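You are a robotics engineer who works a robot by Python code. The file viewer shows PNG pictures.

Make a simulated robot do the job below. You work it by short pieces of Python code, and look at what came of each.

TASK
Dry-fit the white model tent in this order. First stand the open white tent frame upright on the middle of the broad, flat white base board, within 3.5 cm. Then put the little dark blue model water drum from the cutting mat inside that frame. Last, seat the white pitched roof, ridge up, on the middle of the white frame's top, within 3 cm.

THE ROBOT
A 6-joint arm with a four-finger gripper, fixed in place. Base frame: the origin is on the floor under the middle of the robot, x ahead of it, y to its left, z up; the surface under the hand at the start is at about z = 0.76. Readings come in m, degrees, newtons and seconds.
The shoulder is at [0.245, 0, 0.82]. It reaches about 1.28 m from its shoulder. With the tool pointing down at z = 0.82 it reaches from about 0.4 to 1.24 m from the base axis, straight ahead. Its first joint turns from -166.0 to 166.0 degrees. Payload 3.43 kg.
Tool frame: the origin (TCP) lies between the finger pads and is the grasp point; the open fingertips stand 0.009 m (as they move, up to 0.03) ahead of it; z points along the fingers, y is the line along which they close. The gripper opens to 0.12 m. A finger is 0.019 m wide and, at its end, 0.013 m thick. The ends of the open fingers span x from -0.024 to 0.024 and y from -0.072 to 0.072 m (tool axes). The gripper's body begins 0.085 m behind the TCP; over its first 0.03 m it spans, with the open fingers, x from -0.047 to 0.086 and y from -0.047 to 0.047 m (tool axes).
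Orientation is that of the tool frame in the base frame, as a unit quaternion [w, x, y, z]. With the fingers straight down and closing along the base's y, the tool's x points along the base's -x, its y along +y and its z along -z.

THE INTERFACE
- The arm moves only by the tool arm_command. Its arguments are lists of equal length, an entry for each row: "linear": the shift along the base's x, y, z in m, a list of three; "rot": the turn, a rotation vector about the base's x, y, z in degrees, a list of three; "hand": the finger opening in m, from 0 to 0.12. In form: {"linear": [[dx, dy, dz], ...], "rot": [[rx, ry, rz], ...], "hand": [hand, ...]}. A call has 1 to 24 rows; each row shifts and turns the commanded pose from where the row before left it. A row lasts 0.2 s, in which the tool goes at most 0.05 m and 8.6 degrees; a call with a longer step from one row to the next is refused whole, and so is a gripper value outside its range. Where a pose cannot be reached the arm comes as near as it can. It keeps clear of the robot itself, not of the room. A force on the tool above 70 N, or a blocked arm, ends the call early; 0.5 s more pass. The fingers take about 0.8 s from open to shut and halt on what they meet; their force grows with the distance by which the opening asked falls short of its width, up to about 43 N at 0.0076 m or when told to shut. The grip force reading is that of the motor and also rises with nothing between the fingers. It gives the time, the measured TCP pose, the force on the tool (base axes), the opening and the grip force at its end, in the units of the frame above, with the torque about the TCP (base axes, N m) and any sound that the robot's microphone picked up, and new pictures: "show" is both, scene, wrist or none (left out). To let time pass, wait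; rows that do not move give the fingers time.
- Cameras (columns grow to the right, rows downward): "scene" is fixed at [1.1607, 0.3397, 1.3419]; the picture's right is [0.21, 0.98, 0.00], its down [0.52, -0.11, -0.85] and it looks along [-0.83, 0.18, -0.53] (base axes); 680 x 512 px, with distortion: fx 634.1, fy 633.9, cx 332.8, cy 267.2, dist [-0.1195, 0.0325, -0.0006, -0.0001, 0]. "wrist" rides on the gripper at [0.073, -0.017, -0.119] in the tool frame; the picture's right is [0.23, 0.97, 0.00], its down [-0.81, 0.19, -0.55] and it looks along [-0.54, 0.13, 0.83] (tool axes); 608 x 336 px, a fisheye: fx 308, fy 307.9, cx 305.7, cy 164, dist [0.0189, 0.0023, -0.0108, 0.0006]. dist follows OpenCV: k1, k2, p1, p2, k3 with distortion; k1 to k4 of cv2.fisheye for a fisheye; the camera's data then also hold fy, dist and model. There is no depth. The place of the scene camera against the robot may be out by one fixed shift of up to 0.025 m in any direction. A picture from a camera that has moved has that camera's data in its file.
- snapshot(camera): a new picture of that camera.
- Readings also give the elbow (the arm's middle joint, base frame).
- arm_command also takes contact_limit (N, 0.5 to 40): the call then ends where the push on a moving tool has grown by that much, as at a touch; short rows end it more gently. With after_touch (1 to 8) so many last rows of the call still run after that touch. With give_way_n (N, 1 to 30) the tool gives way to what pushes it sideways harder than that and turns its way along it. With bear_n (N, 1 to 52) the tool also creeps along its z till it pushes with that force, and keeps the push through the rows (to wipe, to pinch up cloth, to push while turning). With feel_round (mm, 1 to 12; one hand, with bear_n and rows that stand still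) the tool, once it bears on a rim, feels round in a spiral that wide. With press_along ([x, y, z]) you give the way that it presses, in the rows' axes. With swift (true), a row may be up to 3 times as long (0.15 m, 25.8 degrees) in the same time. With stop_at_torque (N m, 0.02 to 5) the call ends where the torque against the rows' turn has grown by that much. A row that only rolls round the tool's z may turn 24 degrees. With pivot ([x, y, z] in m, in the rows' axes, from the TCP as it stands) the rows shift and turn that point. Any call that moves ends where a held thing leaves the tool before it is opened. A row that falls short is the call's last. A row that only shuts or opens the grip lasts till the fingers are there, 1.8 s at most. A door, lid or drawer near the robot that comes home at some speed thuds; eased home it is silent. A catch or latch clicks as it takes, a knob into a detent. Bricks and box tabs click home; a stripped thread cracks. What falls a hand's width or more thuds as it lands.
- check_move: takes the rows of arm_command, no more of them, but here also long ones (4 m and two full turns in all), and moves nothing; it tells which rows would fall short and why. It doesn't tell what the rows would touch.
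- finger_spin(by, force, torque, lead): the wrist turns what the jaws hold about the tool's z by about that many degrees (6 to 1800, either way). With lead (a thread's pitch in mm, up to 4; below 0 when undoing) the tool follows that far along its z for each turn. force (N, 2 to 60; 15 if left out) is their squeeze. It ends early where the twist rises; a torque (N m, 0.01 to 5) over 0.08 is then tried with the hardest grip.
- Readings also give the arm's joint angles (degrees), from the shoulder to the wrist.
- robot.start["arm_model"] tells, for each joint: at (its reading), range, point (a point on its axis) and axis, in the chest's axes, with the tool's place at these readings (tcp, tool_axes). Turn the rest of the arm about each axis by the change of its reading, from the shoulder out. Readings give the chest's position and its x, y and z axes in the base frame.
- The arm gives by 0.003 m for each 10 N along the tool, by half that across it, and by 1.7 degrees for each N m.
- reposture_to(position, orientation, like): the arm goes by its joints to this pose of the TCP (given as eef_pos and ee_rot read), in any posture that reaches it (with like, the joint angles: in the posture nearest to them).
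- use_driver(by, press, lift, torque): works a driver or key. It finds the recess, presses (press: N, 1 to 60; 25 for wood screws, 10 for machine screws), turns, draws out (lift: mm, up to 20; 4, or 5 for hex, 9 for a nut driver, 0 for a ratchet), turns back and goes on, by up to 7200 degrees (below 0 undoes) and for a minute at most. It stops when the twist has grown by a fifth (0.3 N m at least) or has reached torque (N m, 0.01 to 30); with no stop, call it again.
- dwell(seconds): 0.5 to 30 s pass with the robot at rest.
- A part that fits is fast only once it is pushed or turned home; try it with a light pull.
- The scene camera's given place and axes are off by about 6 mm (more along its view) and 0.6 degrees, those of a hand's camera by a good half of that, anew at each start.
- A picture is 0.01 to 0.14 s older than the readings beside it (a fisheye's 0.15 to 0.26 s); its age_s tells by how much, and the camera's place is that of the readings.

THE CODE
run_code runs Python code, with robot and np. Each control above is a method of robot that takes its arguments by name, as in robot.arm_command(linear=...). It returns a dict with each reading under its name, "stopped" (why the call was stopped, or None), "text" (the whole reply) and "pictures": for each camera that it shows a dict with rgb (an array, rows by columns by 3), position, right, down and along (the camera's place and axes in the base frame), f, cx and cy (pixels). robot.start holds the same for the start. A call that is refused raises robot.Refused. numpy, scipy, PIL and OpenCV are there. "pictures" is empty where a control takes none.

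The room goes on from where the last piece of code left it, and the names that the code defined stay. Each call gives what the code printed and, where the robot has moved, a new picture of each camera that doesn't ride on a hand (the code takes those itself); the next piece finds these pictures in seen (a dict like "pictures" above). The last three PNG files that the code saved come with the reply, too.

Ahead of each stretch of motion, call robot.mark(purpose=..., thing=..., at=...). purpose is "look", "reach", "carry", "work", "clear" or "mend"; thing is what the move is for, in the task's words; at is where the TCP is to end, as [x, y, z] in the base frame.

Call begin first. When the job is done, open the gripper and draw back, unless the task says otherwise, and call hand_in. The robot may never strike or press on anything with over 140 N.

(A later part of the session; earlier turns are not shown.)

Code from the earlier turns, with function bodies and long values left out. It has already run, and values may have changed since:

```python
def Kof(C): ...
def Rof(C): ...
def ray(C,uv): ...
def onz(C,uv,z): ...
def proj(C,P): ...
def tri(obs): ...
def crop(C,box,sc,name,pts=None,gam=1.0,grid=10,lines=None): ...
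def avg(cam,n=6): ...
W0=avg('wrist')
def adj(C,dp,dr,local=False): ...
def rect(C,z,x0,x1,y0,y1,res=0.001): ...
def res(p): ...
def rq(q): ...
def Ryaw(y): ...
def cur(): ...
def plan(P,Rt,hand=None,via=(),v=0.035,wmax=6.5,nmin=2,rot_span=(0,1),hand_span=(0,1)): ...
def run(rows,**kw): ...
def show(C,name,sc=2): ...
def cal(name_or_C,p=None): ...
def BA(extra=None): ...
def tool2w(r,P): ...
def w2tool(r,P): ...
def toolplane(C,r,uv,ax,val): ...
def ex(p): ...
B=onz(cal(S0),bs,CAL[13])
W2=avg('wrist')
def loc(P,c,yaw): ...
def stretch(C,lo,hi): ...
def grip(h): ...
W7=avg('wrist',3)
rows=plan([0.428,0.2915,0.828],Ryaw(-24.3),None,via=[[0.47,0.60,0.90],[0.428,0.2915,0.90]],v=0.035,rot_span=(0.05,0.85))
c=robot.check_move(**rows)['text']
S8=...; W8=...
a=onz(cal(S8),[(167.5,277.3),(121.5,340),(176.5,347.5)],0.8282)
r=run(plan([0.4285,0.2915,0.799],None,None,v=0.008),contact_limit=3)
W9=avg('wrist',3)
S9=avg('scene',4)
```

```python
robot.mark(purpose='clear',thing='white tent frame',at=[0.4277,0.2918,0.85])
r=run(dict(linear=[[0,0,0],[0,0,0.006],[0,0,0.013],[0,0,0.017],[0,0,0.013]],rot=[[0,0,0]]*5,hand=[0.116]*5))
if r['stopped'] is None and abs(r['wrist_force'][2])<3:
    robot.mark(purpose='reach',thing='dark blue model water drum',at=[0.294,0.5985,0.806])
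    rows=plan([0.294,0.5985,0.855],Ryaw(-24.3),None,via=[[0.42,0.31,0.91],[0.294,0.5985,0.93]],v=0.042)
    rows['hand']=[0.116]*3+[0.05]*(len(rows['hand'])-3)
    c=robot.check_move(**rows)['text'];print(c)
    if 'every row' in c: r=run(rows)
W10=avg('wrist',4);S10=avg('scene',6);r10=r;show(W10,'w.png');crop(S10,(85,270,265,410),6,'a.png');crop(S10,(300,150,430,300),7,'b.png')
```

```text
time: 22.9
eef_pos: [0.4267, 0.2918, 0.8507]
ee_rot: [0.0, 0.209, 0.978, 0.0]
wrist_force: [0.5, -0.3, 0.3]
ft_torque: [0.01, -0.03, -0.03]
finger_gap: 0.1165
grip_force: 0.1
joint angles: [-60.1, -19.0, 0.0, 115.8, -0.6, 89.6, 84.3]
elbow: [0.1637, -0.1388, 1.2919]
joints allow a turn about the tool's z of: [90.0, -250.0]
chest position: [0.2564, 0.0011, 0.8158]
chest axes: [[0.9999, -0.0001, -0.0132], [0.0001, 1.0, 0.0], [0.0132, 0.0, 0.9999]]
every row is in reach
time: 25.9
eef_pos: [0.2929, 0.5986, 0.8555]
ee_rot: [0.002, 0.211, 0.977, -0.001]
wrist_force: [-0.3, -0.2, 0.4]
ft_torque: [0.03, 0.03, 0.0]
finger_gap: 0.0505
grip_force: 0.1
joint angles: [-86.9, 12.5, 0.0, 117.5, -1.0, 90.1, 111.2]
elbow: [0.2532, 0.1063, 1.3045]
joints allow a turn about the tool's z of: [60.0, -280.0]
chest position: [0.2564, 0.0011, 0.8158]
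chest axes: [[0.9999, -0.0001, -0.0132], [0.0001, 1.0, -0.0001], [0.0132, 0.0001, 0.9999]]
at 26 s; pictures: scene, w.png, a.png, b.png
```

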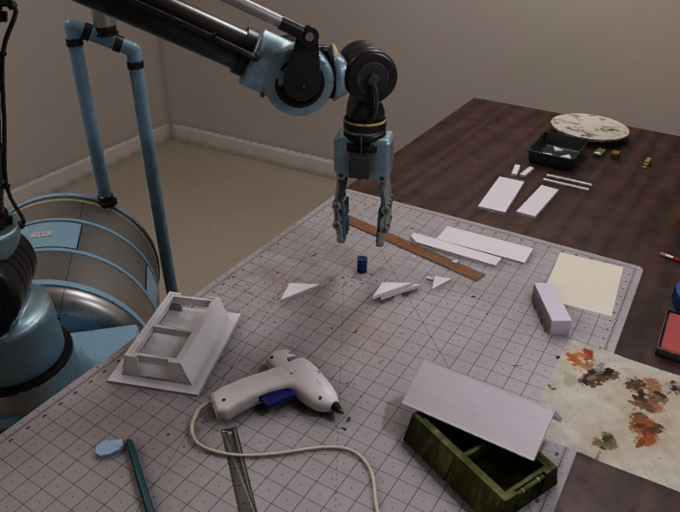

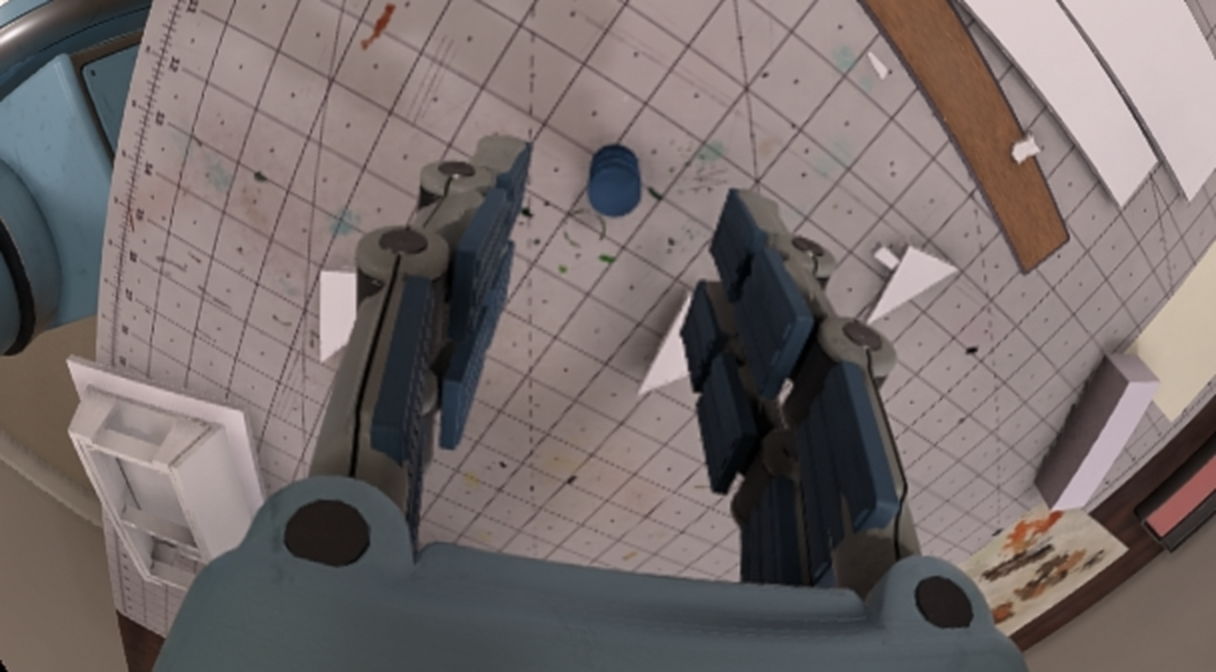

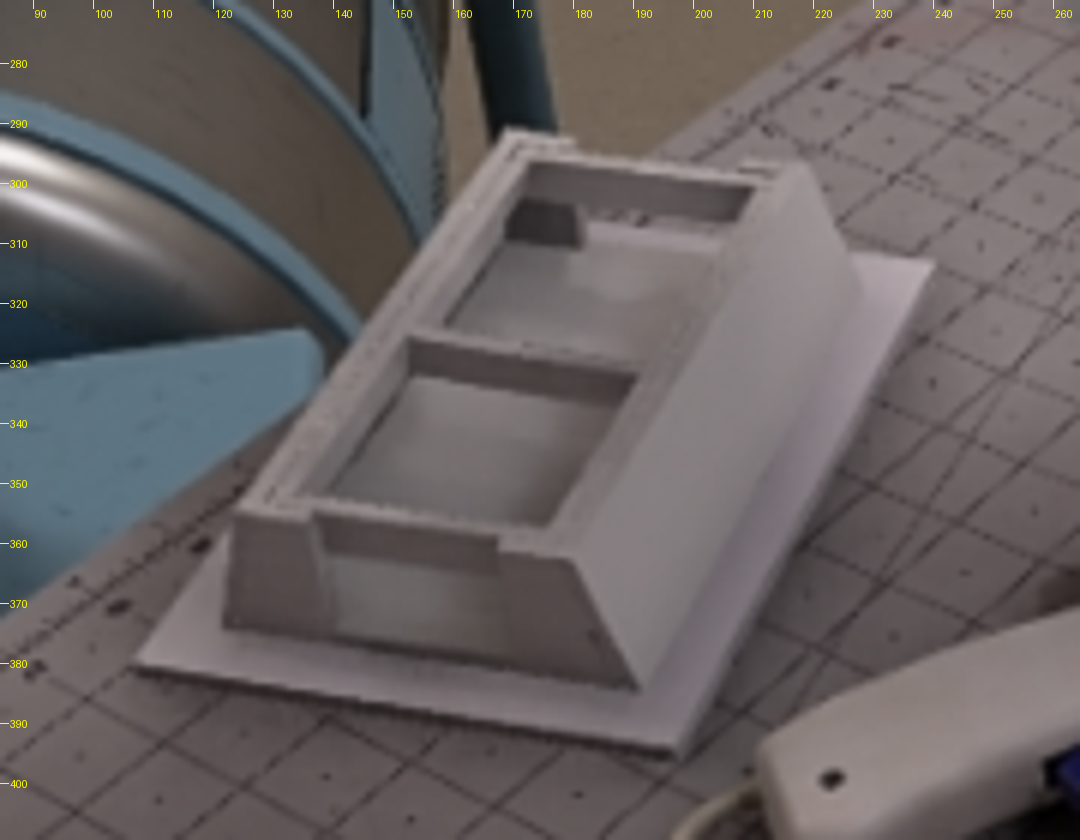

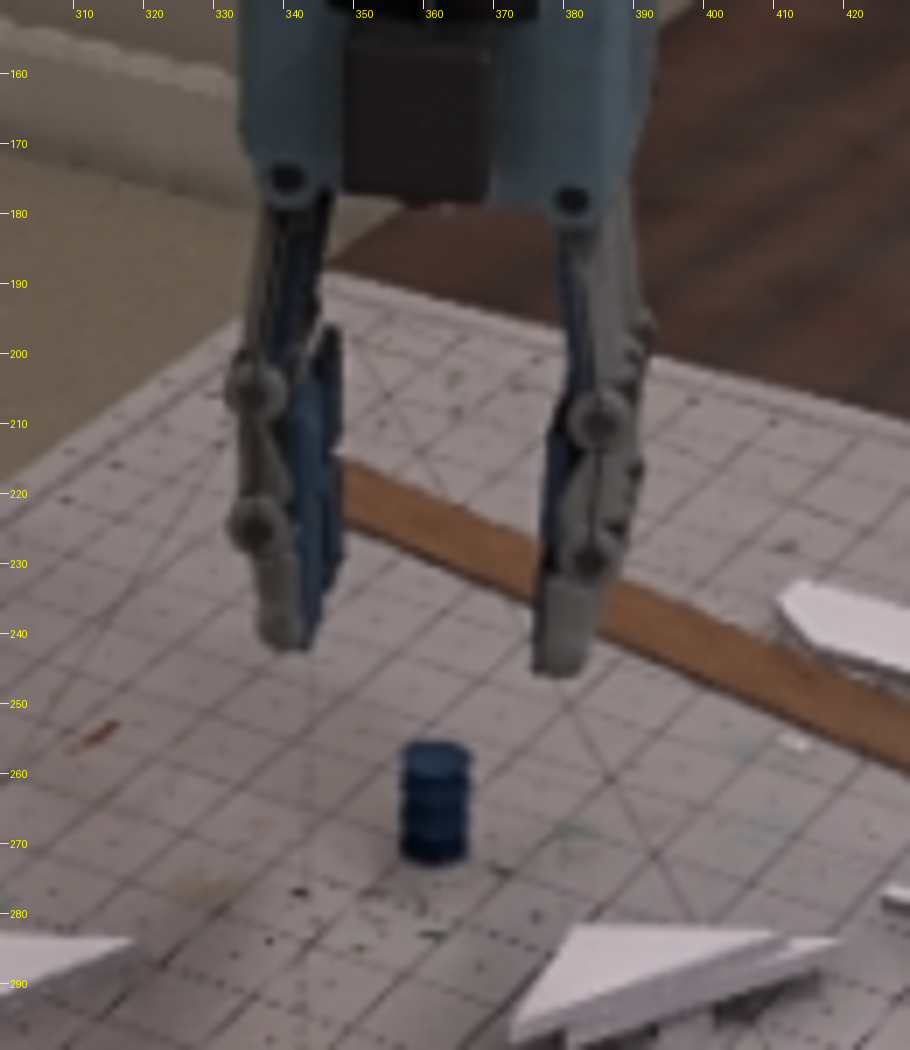

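```python
crop(W10,(240,55,400,185),7,'a.png',gam=0.7)
print('drum',tri([(cal(W10),(307.2,95.5)),(cal(S10),(361.7,258)),(cal(W0),(586,23))]))
print('green',tri([(cal(W10),(303.7,129.5)),(cal(S10),(361.2,283)),(cal(W0),(564.2,37.2))]))
print(onz(cal(W10),[(307.2,95.5),(294,95.5),(320.3,95.5)],0.787))
g=r10['finger_gap']/2
print(toolplane(cal(W10),r10,[(365,94),(355,124),(348.5,140),(340,166)],1,g))
print(toolplane(cal(S10),r10,[(375.5,245.3),(382.5,245),(344,242.3),(336.5,240),(331.5,225),(387.5,229.5),(383.3,229.3)],0,-0.024))
Ft=onz(cal(S10),[(168.7,290.7),(218,296.3),(180,362.7),(123.5,355)],0.8035);print(Ft,Ft.mean(0));d=Ft[2]+Ft[3]-Ft[0]-Ft[1];print(np.degrees(np.arctan2(d[1],d[0])))
O=onz(cal(S10),[(172.5,296.3),(210.5,300.5),(192.5,329.3),(154.3,323),(152.5,325.3),(190.7,331.7),(175.5,357.3),(136,352)],0.8035);print(loc(O,Ft.mean(0),-24.2),O[:4].mean(0))
```

```text
drum (array([0.294 , 0.5989, 0.7871]), [array([-0.9, -0.5]), array([ 0.3, -0.1]), array([-0.1,  0.2])])
green (array([0.3306, 0.5888, 0.7623]), [array([-1. , -0.2]), array([ 0.5, -0. ]), array([0. , 0.1])])
[[0.2944 0.5994 0.787 ]
 [0.2927 0.5911 0.787 ]
 [0.296  0.6077 0.787 ]]
[[ 0.0232  0.0253  0.0253]
 [ 0.0061  0.0253  0.0249]
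 [-0.0048  0.0253  0.0266]
 [-0.0214  0.0253  0.0253]]
[[-0.024   0.0254  0.0281]
 [-0.024   0.0365  0.0263]
 [-0.024  -0.0256  0.0283]
 [-0.024  -0.0379  0.0254]
 [-0.024  -0.046  -0.0011]
 [-0.024   0.0433 -0.0024]
 [-0.024   0.0367 -0.0021]]
[[0.3434 0.2848 0.8035]
 [0.3751 0.3565 0.8035]
 [0.5141 0.2968 0.8035]
 [0.4823 0.2239 0.8035]] [0.4287 0.2905 0.8035]
-23.44174411705448
[[-0.0628 -0.0286  0.8035]
 [-0.0636  0.031   0.8035]
 [ 0.0062  0.0306  0.8035]
 [ 0.0034 -0.0278  0.8035]
 [ 0.0088 -0.028   0.8035]
 [ 0.0117  0.0302  0.8035]
 [ 0.0664  0.0308  0.8035]
 [ 0.0671 -0.0251  0.8035]] [0.4026 0.3037 0.8035]
at 26 s; pictures: a.png
```

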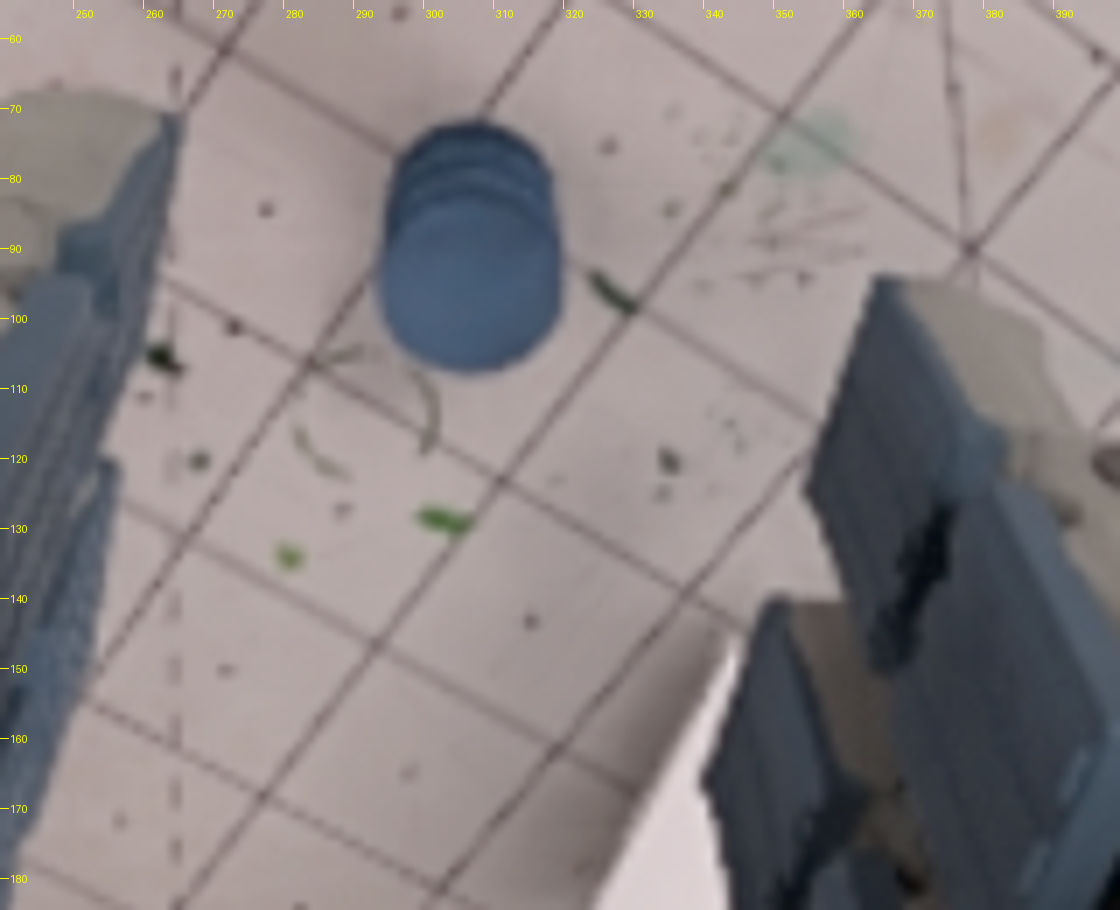

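```python
r=run(plan([0.2945,0.599,0.804],Ryaw(-24.3),None,v=0.012))
W11=avg('wrist',3);S11=avg('scene',4);r11=r;crop(W11,(220,55,400,205),6,'a.png',gam=0.7);crop(S11,(320,210,410,290),8,'b.png')
```

```text
time: 27.7
eef_pos: [0.2938, 0.5996, 0.8025]
ee_rot: [0.002, 0.211, 0.977, 0.0]
wrist_force: [0.0, -0.6, -0.3]
ft_torque: [-0.01, 0.04, 0.0]
finger_gap: 0.0505
grip_force: 0.0
joint angles: [-86.7, 15.8, 0.0, 124.3, -1.0, 90.1, 111.0]
elbow: [0.2537, 0.1332, 1.3]
joints allow a turn about the tool's z of: [60.0, -280.0]
chest position: [0.2564, 0.0011, 0.8158]
chest axes: [[0.9999, -0.0001, -0.0132], [0.0001, 1.0, -0.0001], [0.0132, 0.0001, 0.9999]]
at 28 s; pictures: scene, a.png, b.png
```

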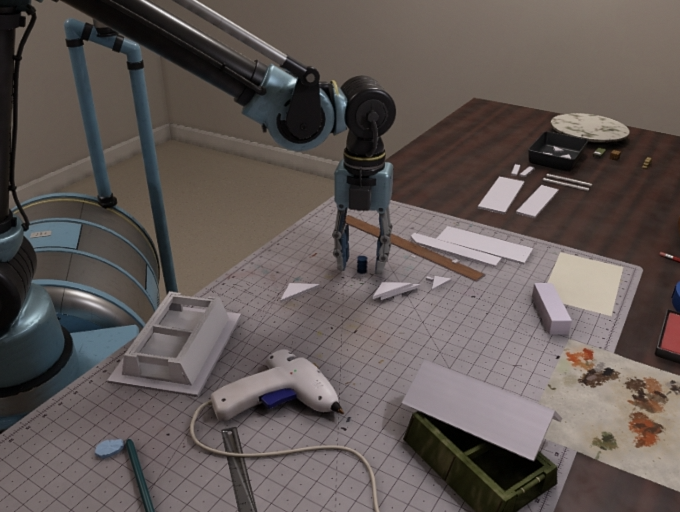

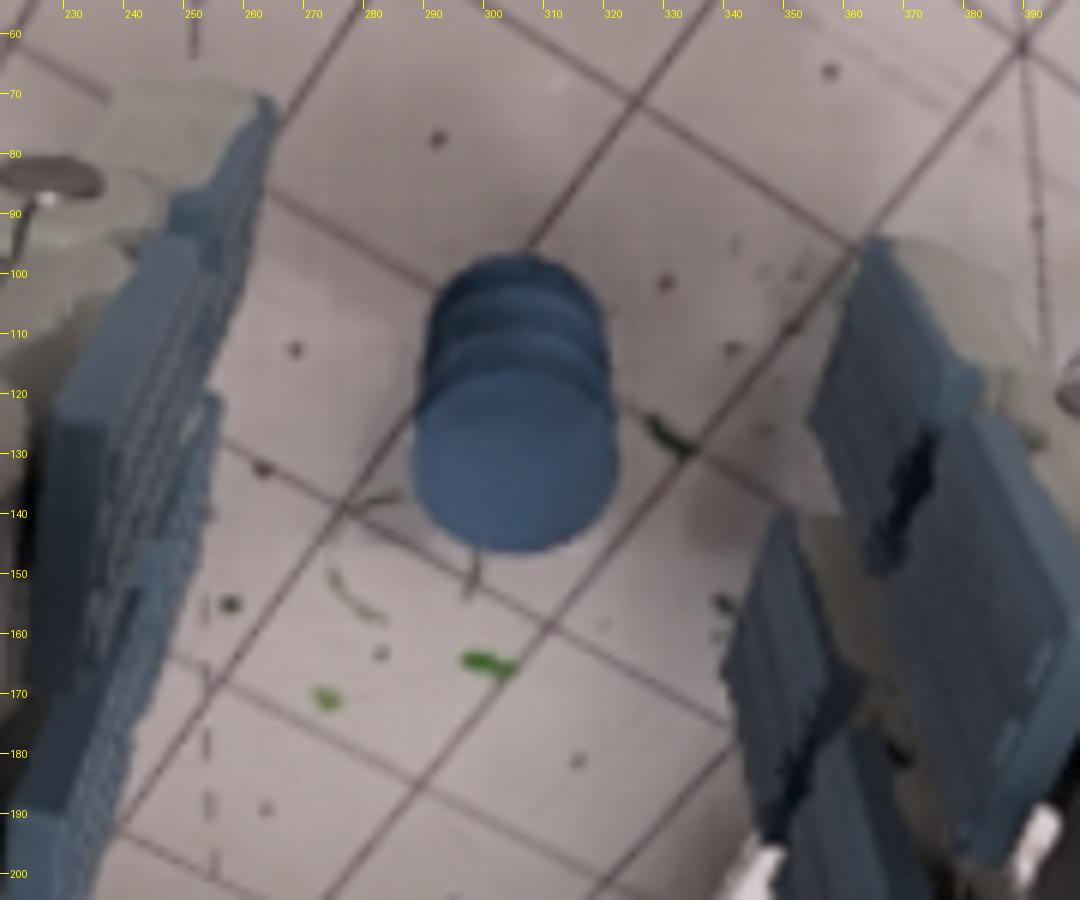

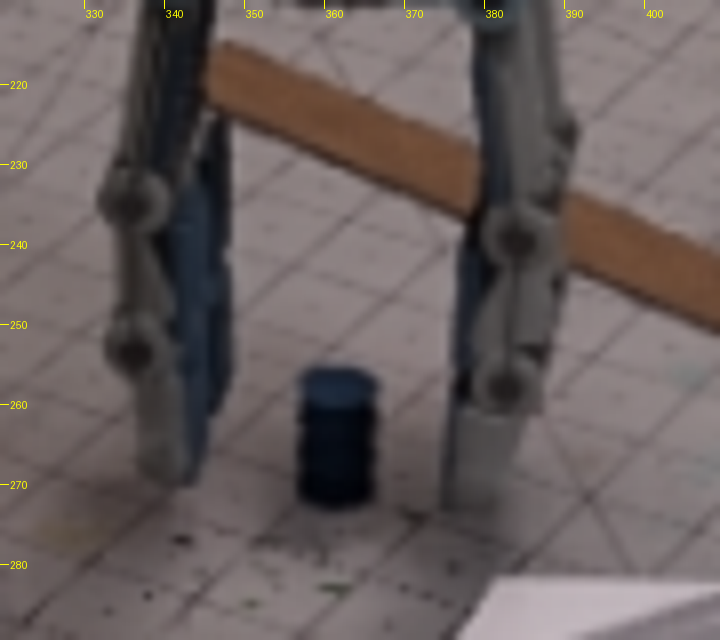

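```python
q=w2tool(r11,onz(cal(W11),[(305.5,131.3)],0.787))[0];print(q)
if np.hypot(q[0],q[1])<0.002:
    r=run(dict(linear=[[0,0,0]]*2,rot=[[0,0,0]]*2,hand=[0.020,0.009]))
W12=avg('wrist',3);S12=avg('scene',4);r12=r;crop(W12,(220,55,400,205),6,'a.png',gam=0.6);crop(S12,(320,210,410,290),8,'b.png')
```

```text
[-0.0011 -0.0003  0.0155]
time: 29.2
eef_pos: [0.2939, 0.5998, 0.8042]
ee_rot: [-0.003, 0.211, 0.978, -0.001]
wrist_force: [-0.3, -0.5, -0.5]
mean force: [0.03, -0.09, 0.13]
ft_torque: [-0.01, -0.03, 0.02]
finger_gap: 0.0153
grip_force: 24.1
joint angles: [-86.5, 15.8, 0.0, 124.2, -0.5, 90.0, 110.8]
elbow: [0.2537, 0.1332, 1.3]
joints allow a turn about the tool's z of: [60.0, -280.0]
chest position: [0.2564, 0.0011, 0.8158]
chest axes: [[0.9999, -0.0001, -0.0132], [0.0, 1.0, -0.0001], [0.0132, 0.0001, 0.9999]]
at 29 s; pictures: scene, a.png, b.png
```

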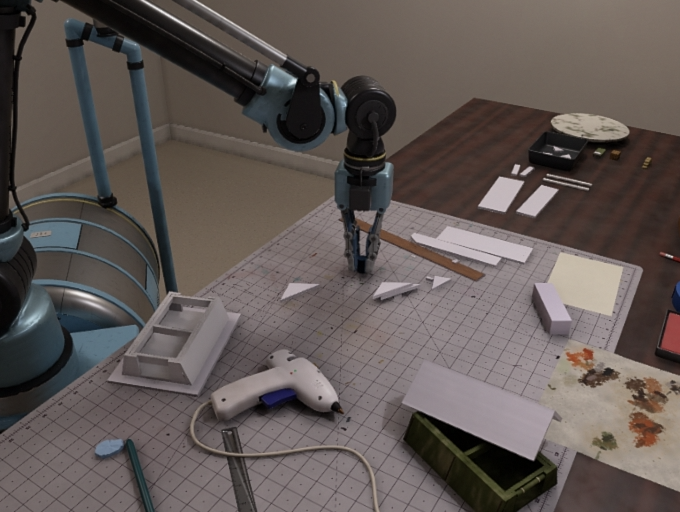

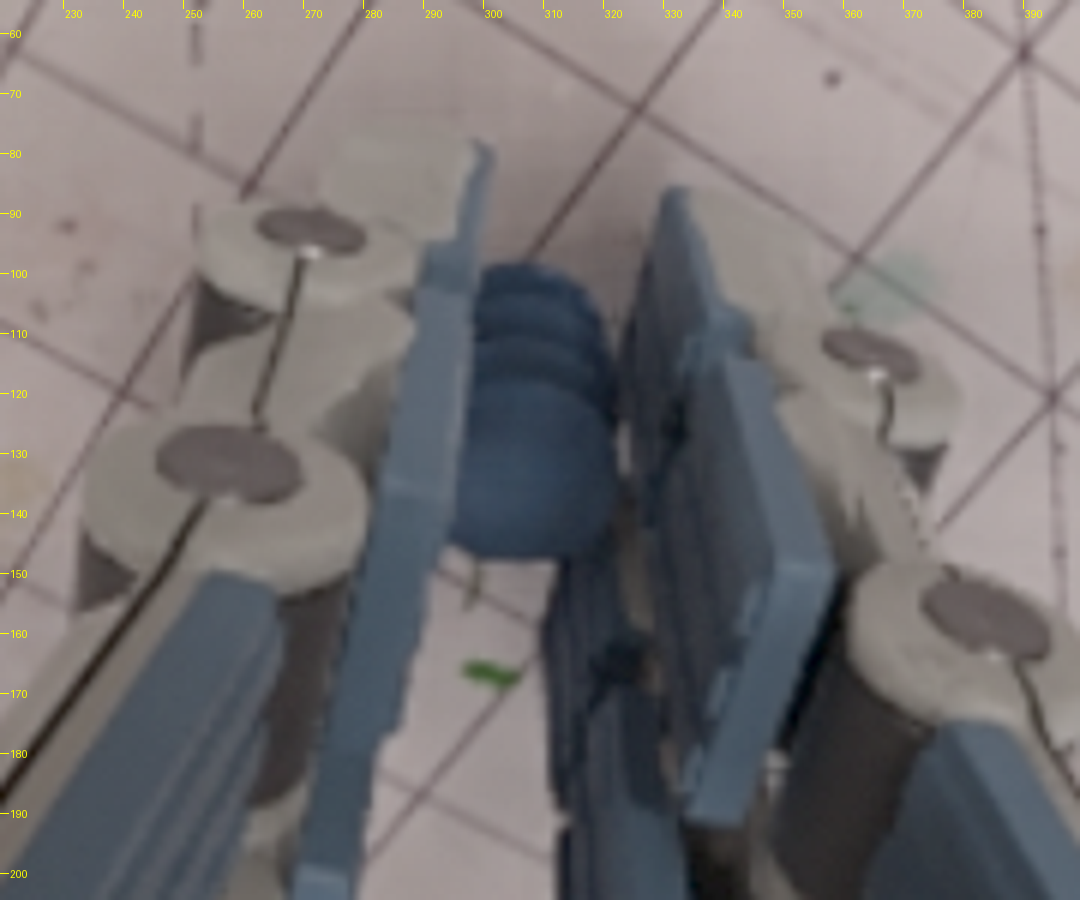

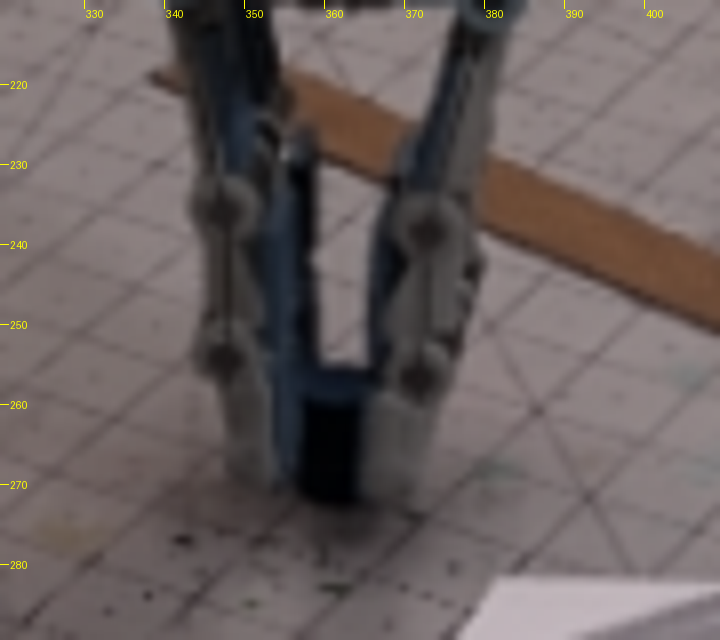

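```python
robot.mark(purpose='carry',thing='dark blue model water drum',at=[0.401,0.303,0.810])
rows=plan([0.401,0.303,0.865],Ryaw(-23.8),None,via=[[0.294,0.60,0.93],[0.39,0.33,0.92]],v=0.038)
c=robot.check_move(**rows)['text'];print(c)
if 'every row' in c: r=run(rows)
W13=avg('wrist',4);S13=avg('scene',4);r13=r;show(W13,'w.png');crop(S13,(85,240,265,410),6,'a.png');crop(W13,(200,0,440,230),5,'b.png')
```

```text
every row is in reach
time: 32.2
eef_pos: [0.4027, 0.3032, 0.8635]
ee_rot: [0.001, 0.206, 0.978, 0.001]
wrist_force: [0.3, 0.0, 0.0]
ft_torque: [0.01, -0.01, 0.02]
finger_gap: 0.0153
grip_force: 23.9
joint angles: [-64.8, -20.1, 0.0, 113.4, -0.8, 89.5, 88.7]
elbow: [0.175, -0.1533, 1.2881]
joints allow a turn about the tool's z of: [80.0, -250.0]
chest position: [0.2564, 0.0011, 0.8158]
chest axes: [[0.9999, 0.0, -0.0132], [0.0, 1.0, 0.0], [0.0132, 0.0, 0.9999]]
at 32 s; pictures: scene, w.png, a.png, b.png
```

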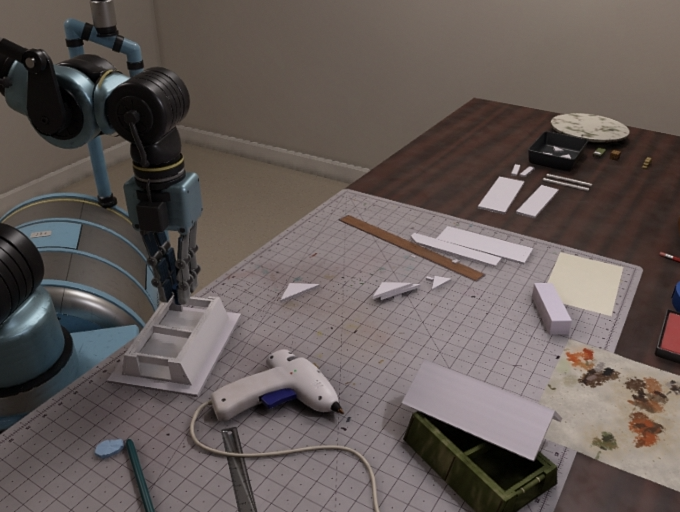

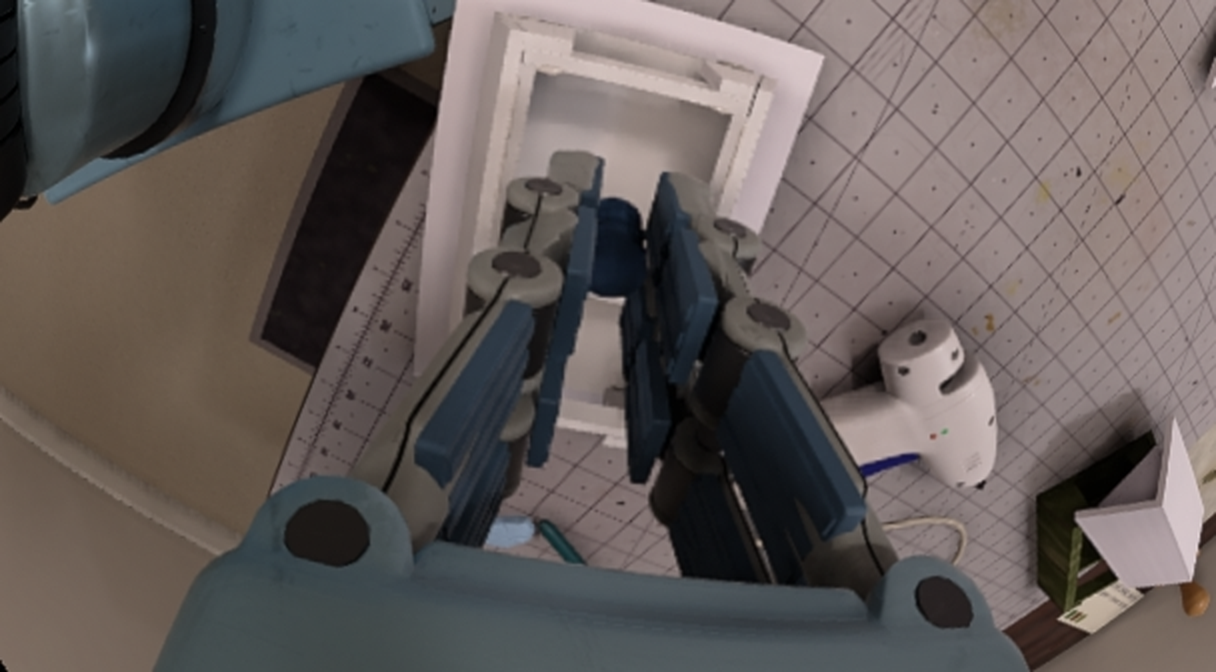

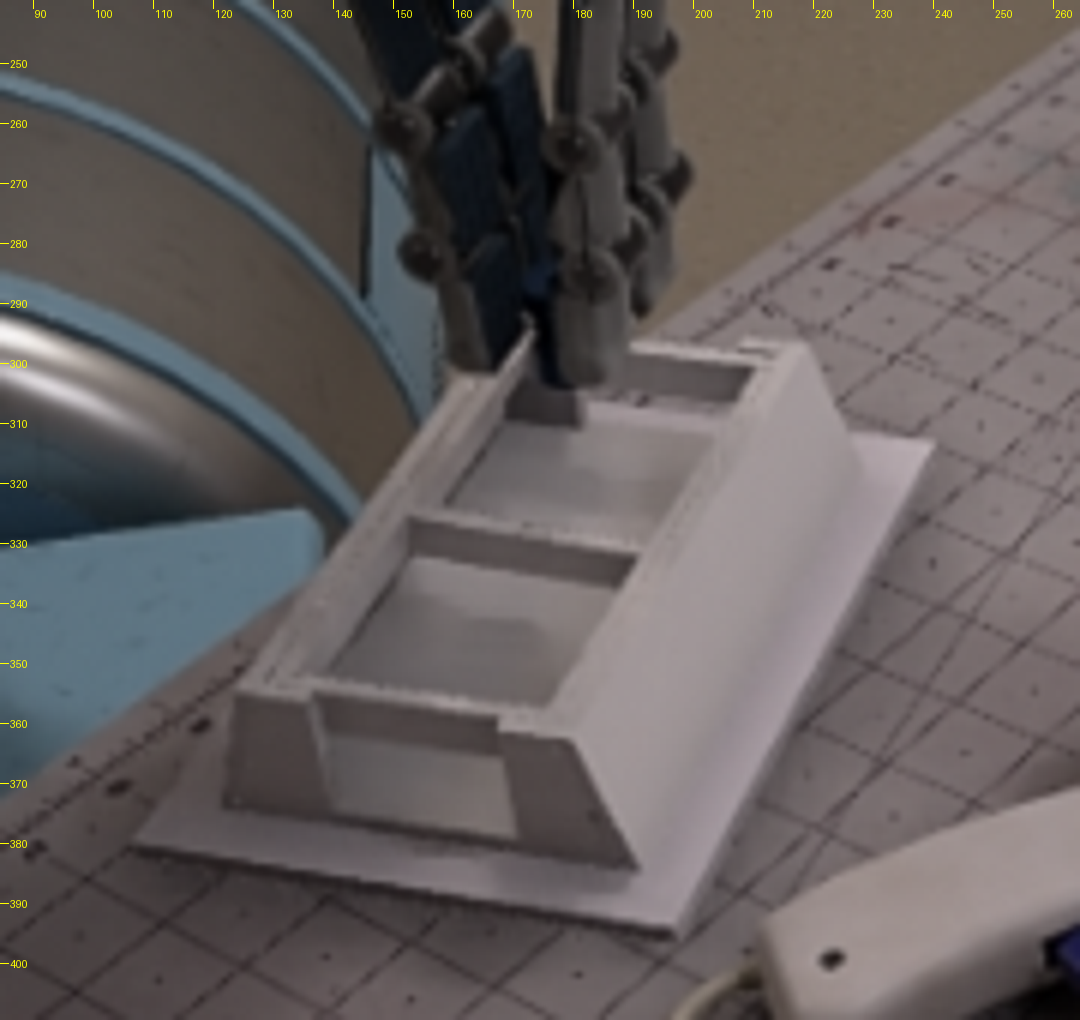

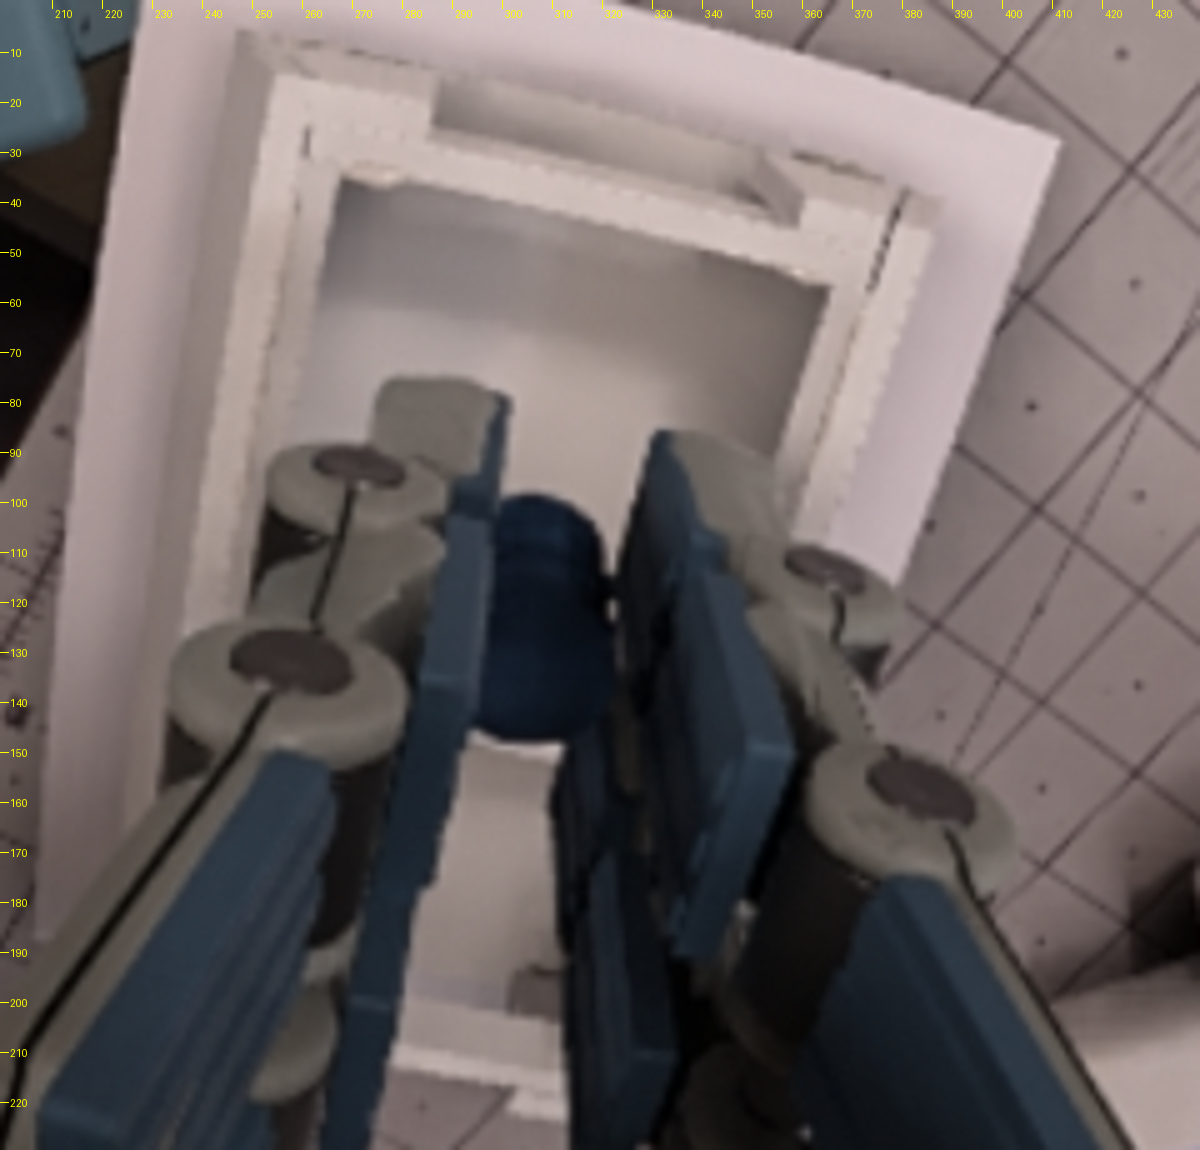

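```python
P=onz(cal(W13),[(268,33),(366,56),(250,117),(355,95),(300,151),(254.5,14.3),(386.3,46.5)],0.8035)
print(loc(P,r13['eef_pos'],-23.8));print(P)
crop(W13,(500,195,608,325),8,'a.png',gam=0.7)
crop(W2,(0,165,145,325),7,'b.png',gam=0.7)
crop(W8,(520,205,608,330),8,'c.png',gam=0.7)
```

```text
[[-0.0352 -0.0306  0.8035]
 [-0.0351  0.0286  0.8035]
 [ 0.0209 -0.0324  0.8035]
 [-0.0092  0.0295  0.8035]
 [ 0.039   0.0051  0.8035]
 [-0.0446 -0.0403  0.8035]
 [-0.0442  0.0388  0.8035]]
[[0.3581 0.2894 0.8035]
 [0.3821 0.3436 0.8035]
 [0.4088 0.2652 0.8035]
 [0.4062 0.3339 0.8035]
 [0.4404 0.2921 0.8035]
 [0.3456 0.2843 0.8035]
 [0.3779 0.3565 0.8035]]
at 32 s; pictures: a.png, b.png, c.png
```

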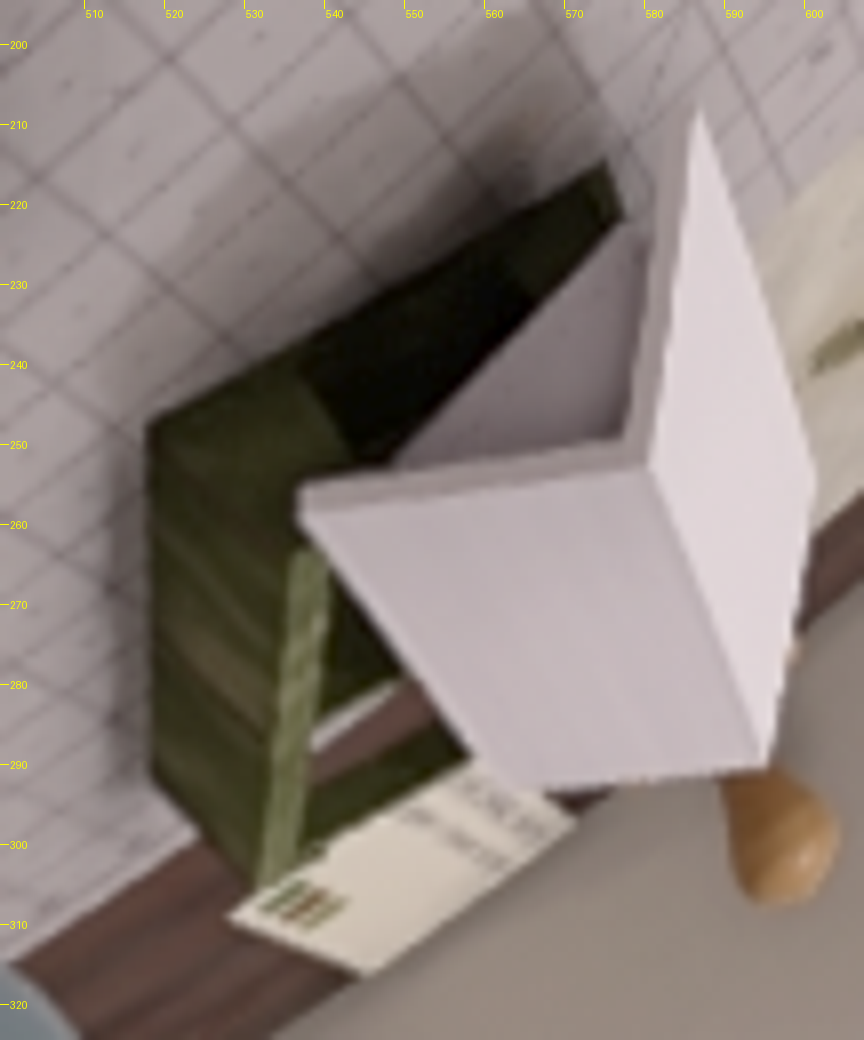

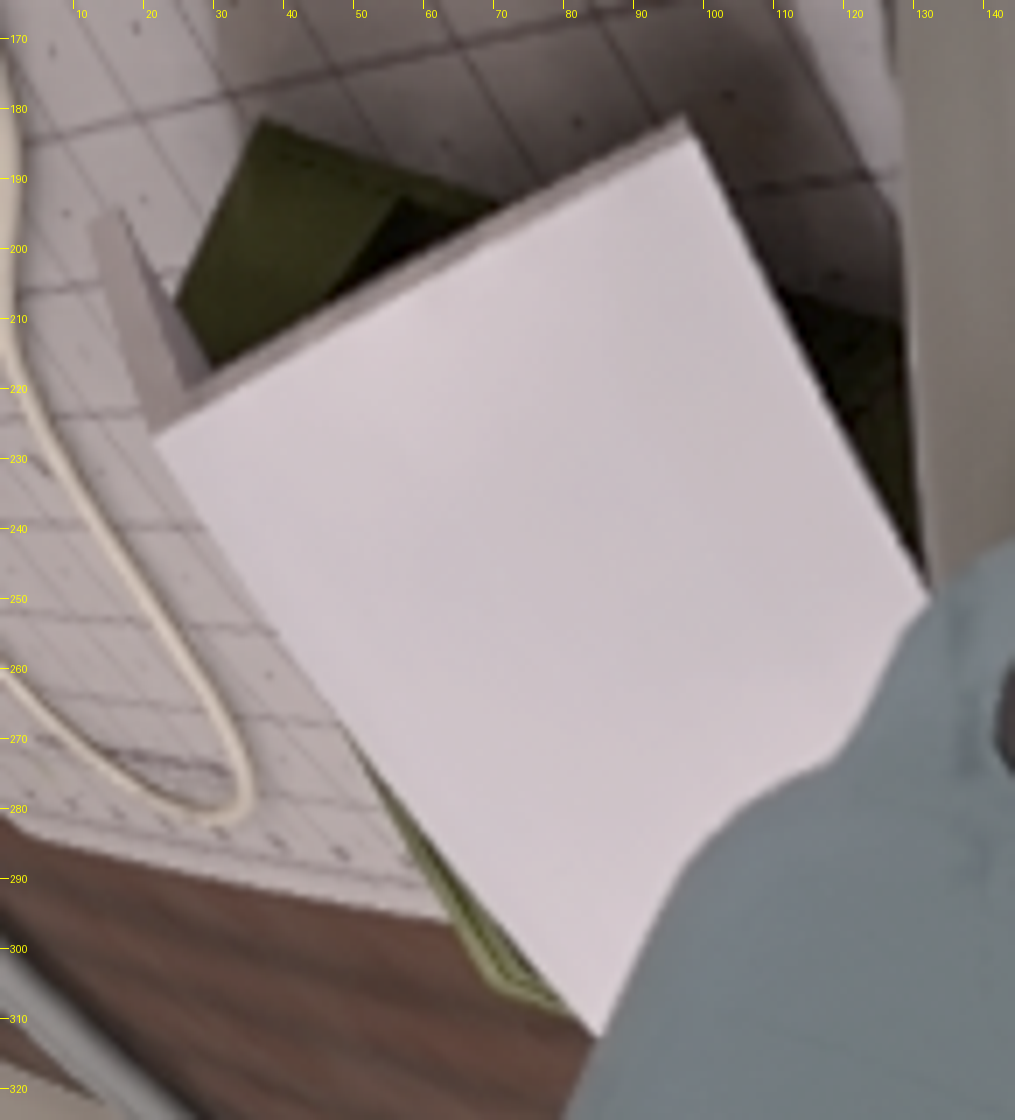

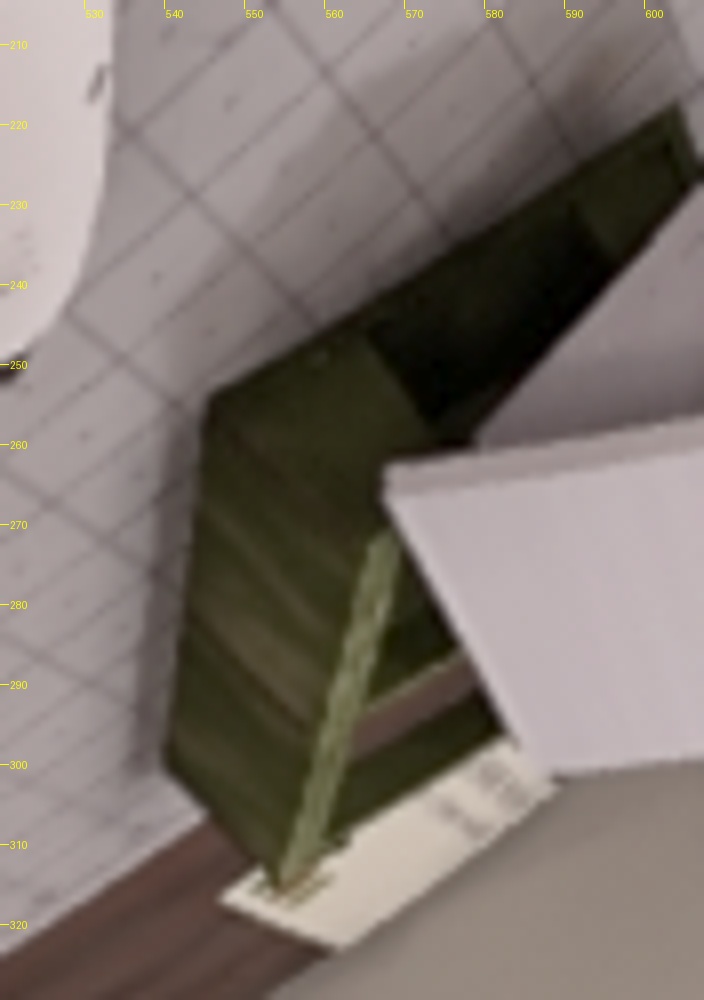

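```python
r=run(plan([0.4020,0.3026,0.806],None,None,v=0.015),contact_limit=2.5)
W14=avg('wrist',4);S14=avg('scene',4);r14=r;crop(S14,(85,260,265,410),6,'a.png');crop(W14,(180,0,460,280),4,'b.png')
```

```text
time: 35.1
eef_pos: [0.4021, 0.3017, 0.8128]
ee_rot: [0.001, 0.206, 0.978, 0.001]
wrist_force: [0.1, -0.4, 1.5]
ft_torque: [0.03, 0.0, 0.0]
finger_gap: 0.0153
grip_force: 23.7
joint angles: [-64.7, -16.2, 0.0, 122.4, -0.8, 89.5, 88.5]
elbow: [0.1857, -0.1278, 1.298]
joints allow a turn about the tool's z of: [80.0, -250.0]
chest position: [0.2564, 0.0011, 0.8158]
chest axes: [[0.9999, 0.0, -0.0132], [0.0, 1.0, 0.0], [0.0132, 0.0, 0.9999]]
stopped in row 5: the force on the tool changed by as much as was asked; the commanded pose now lies on the row's line, as far along as the tool got
at 35 s; pictures: scene, a.png, b.png
```

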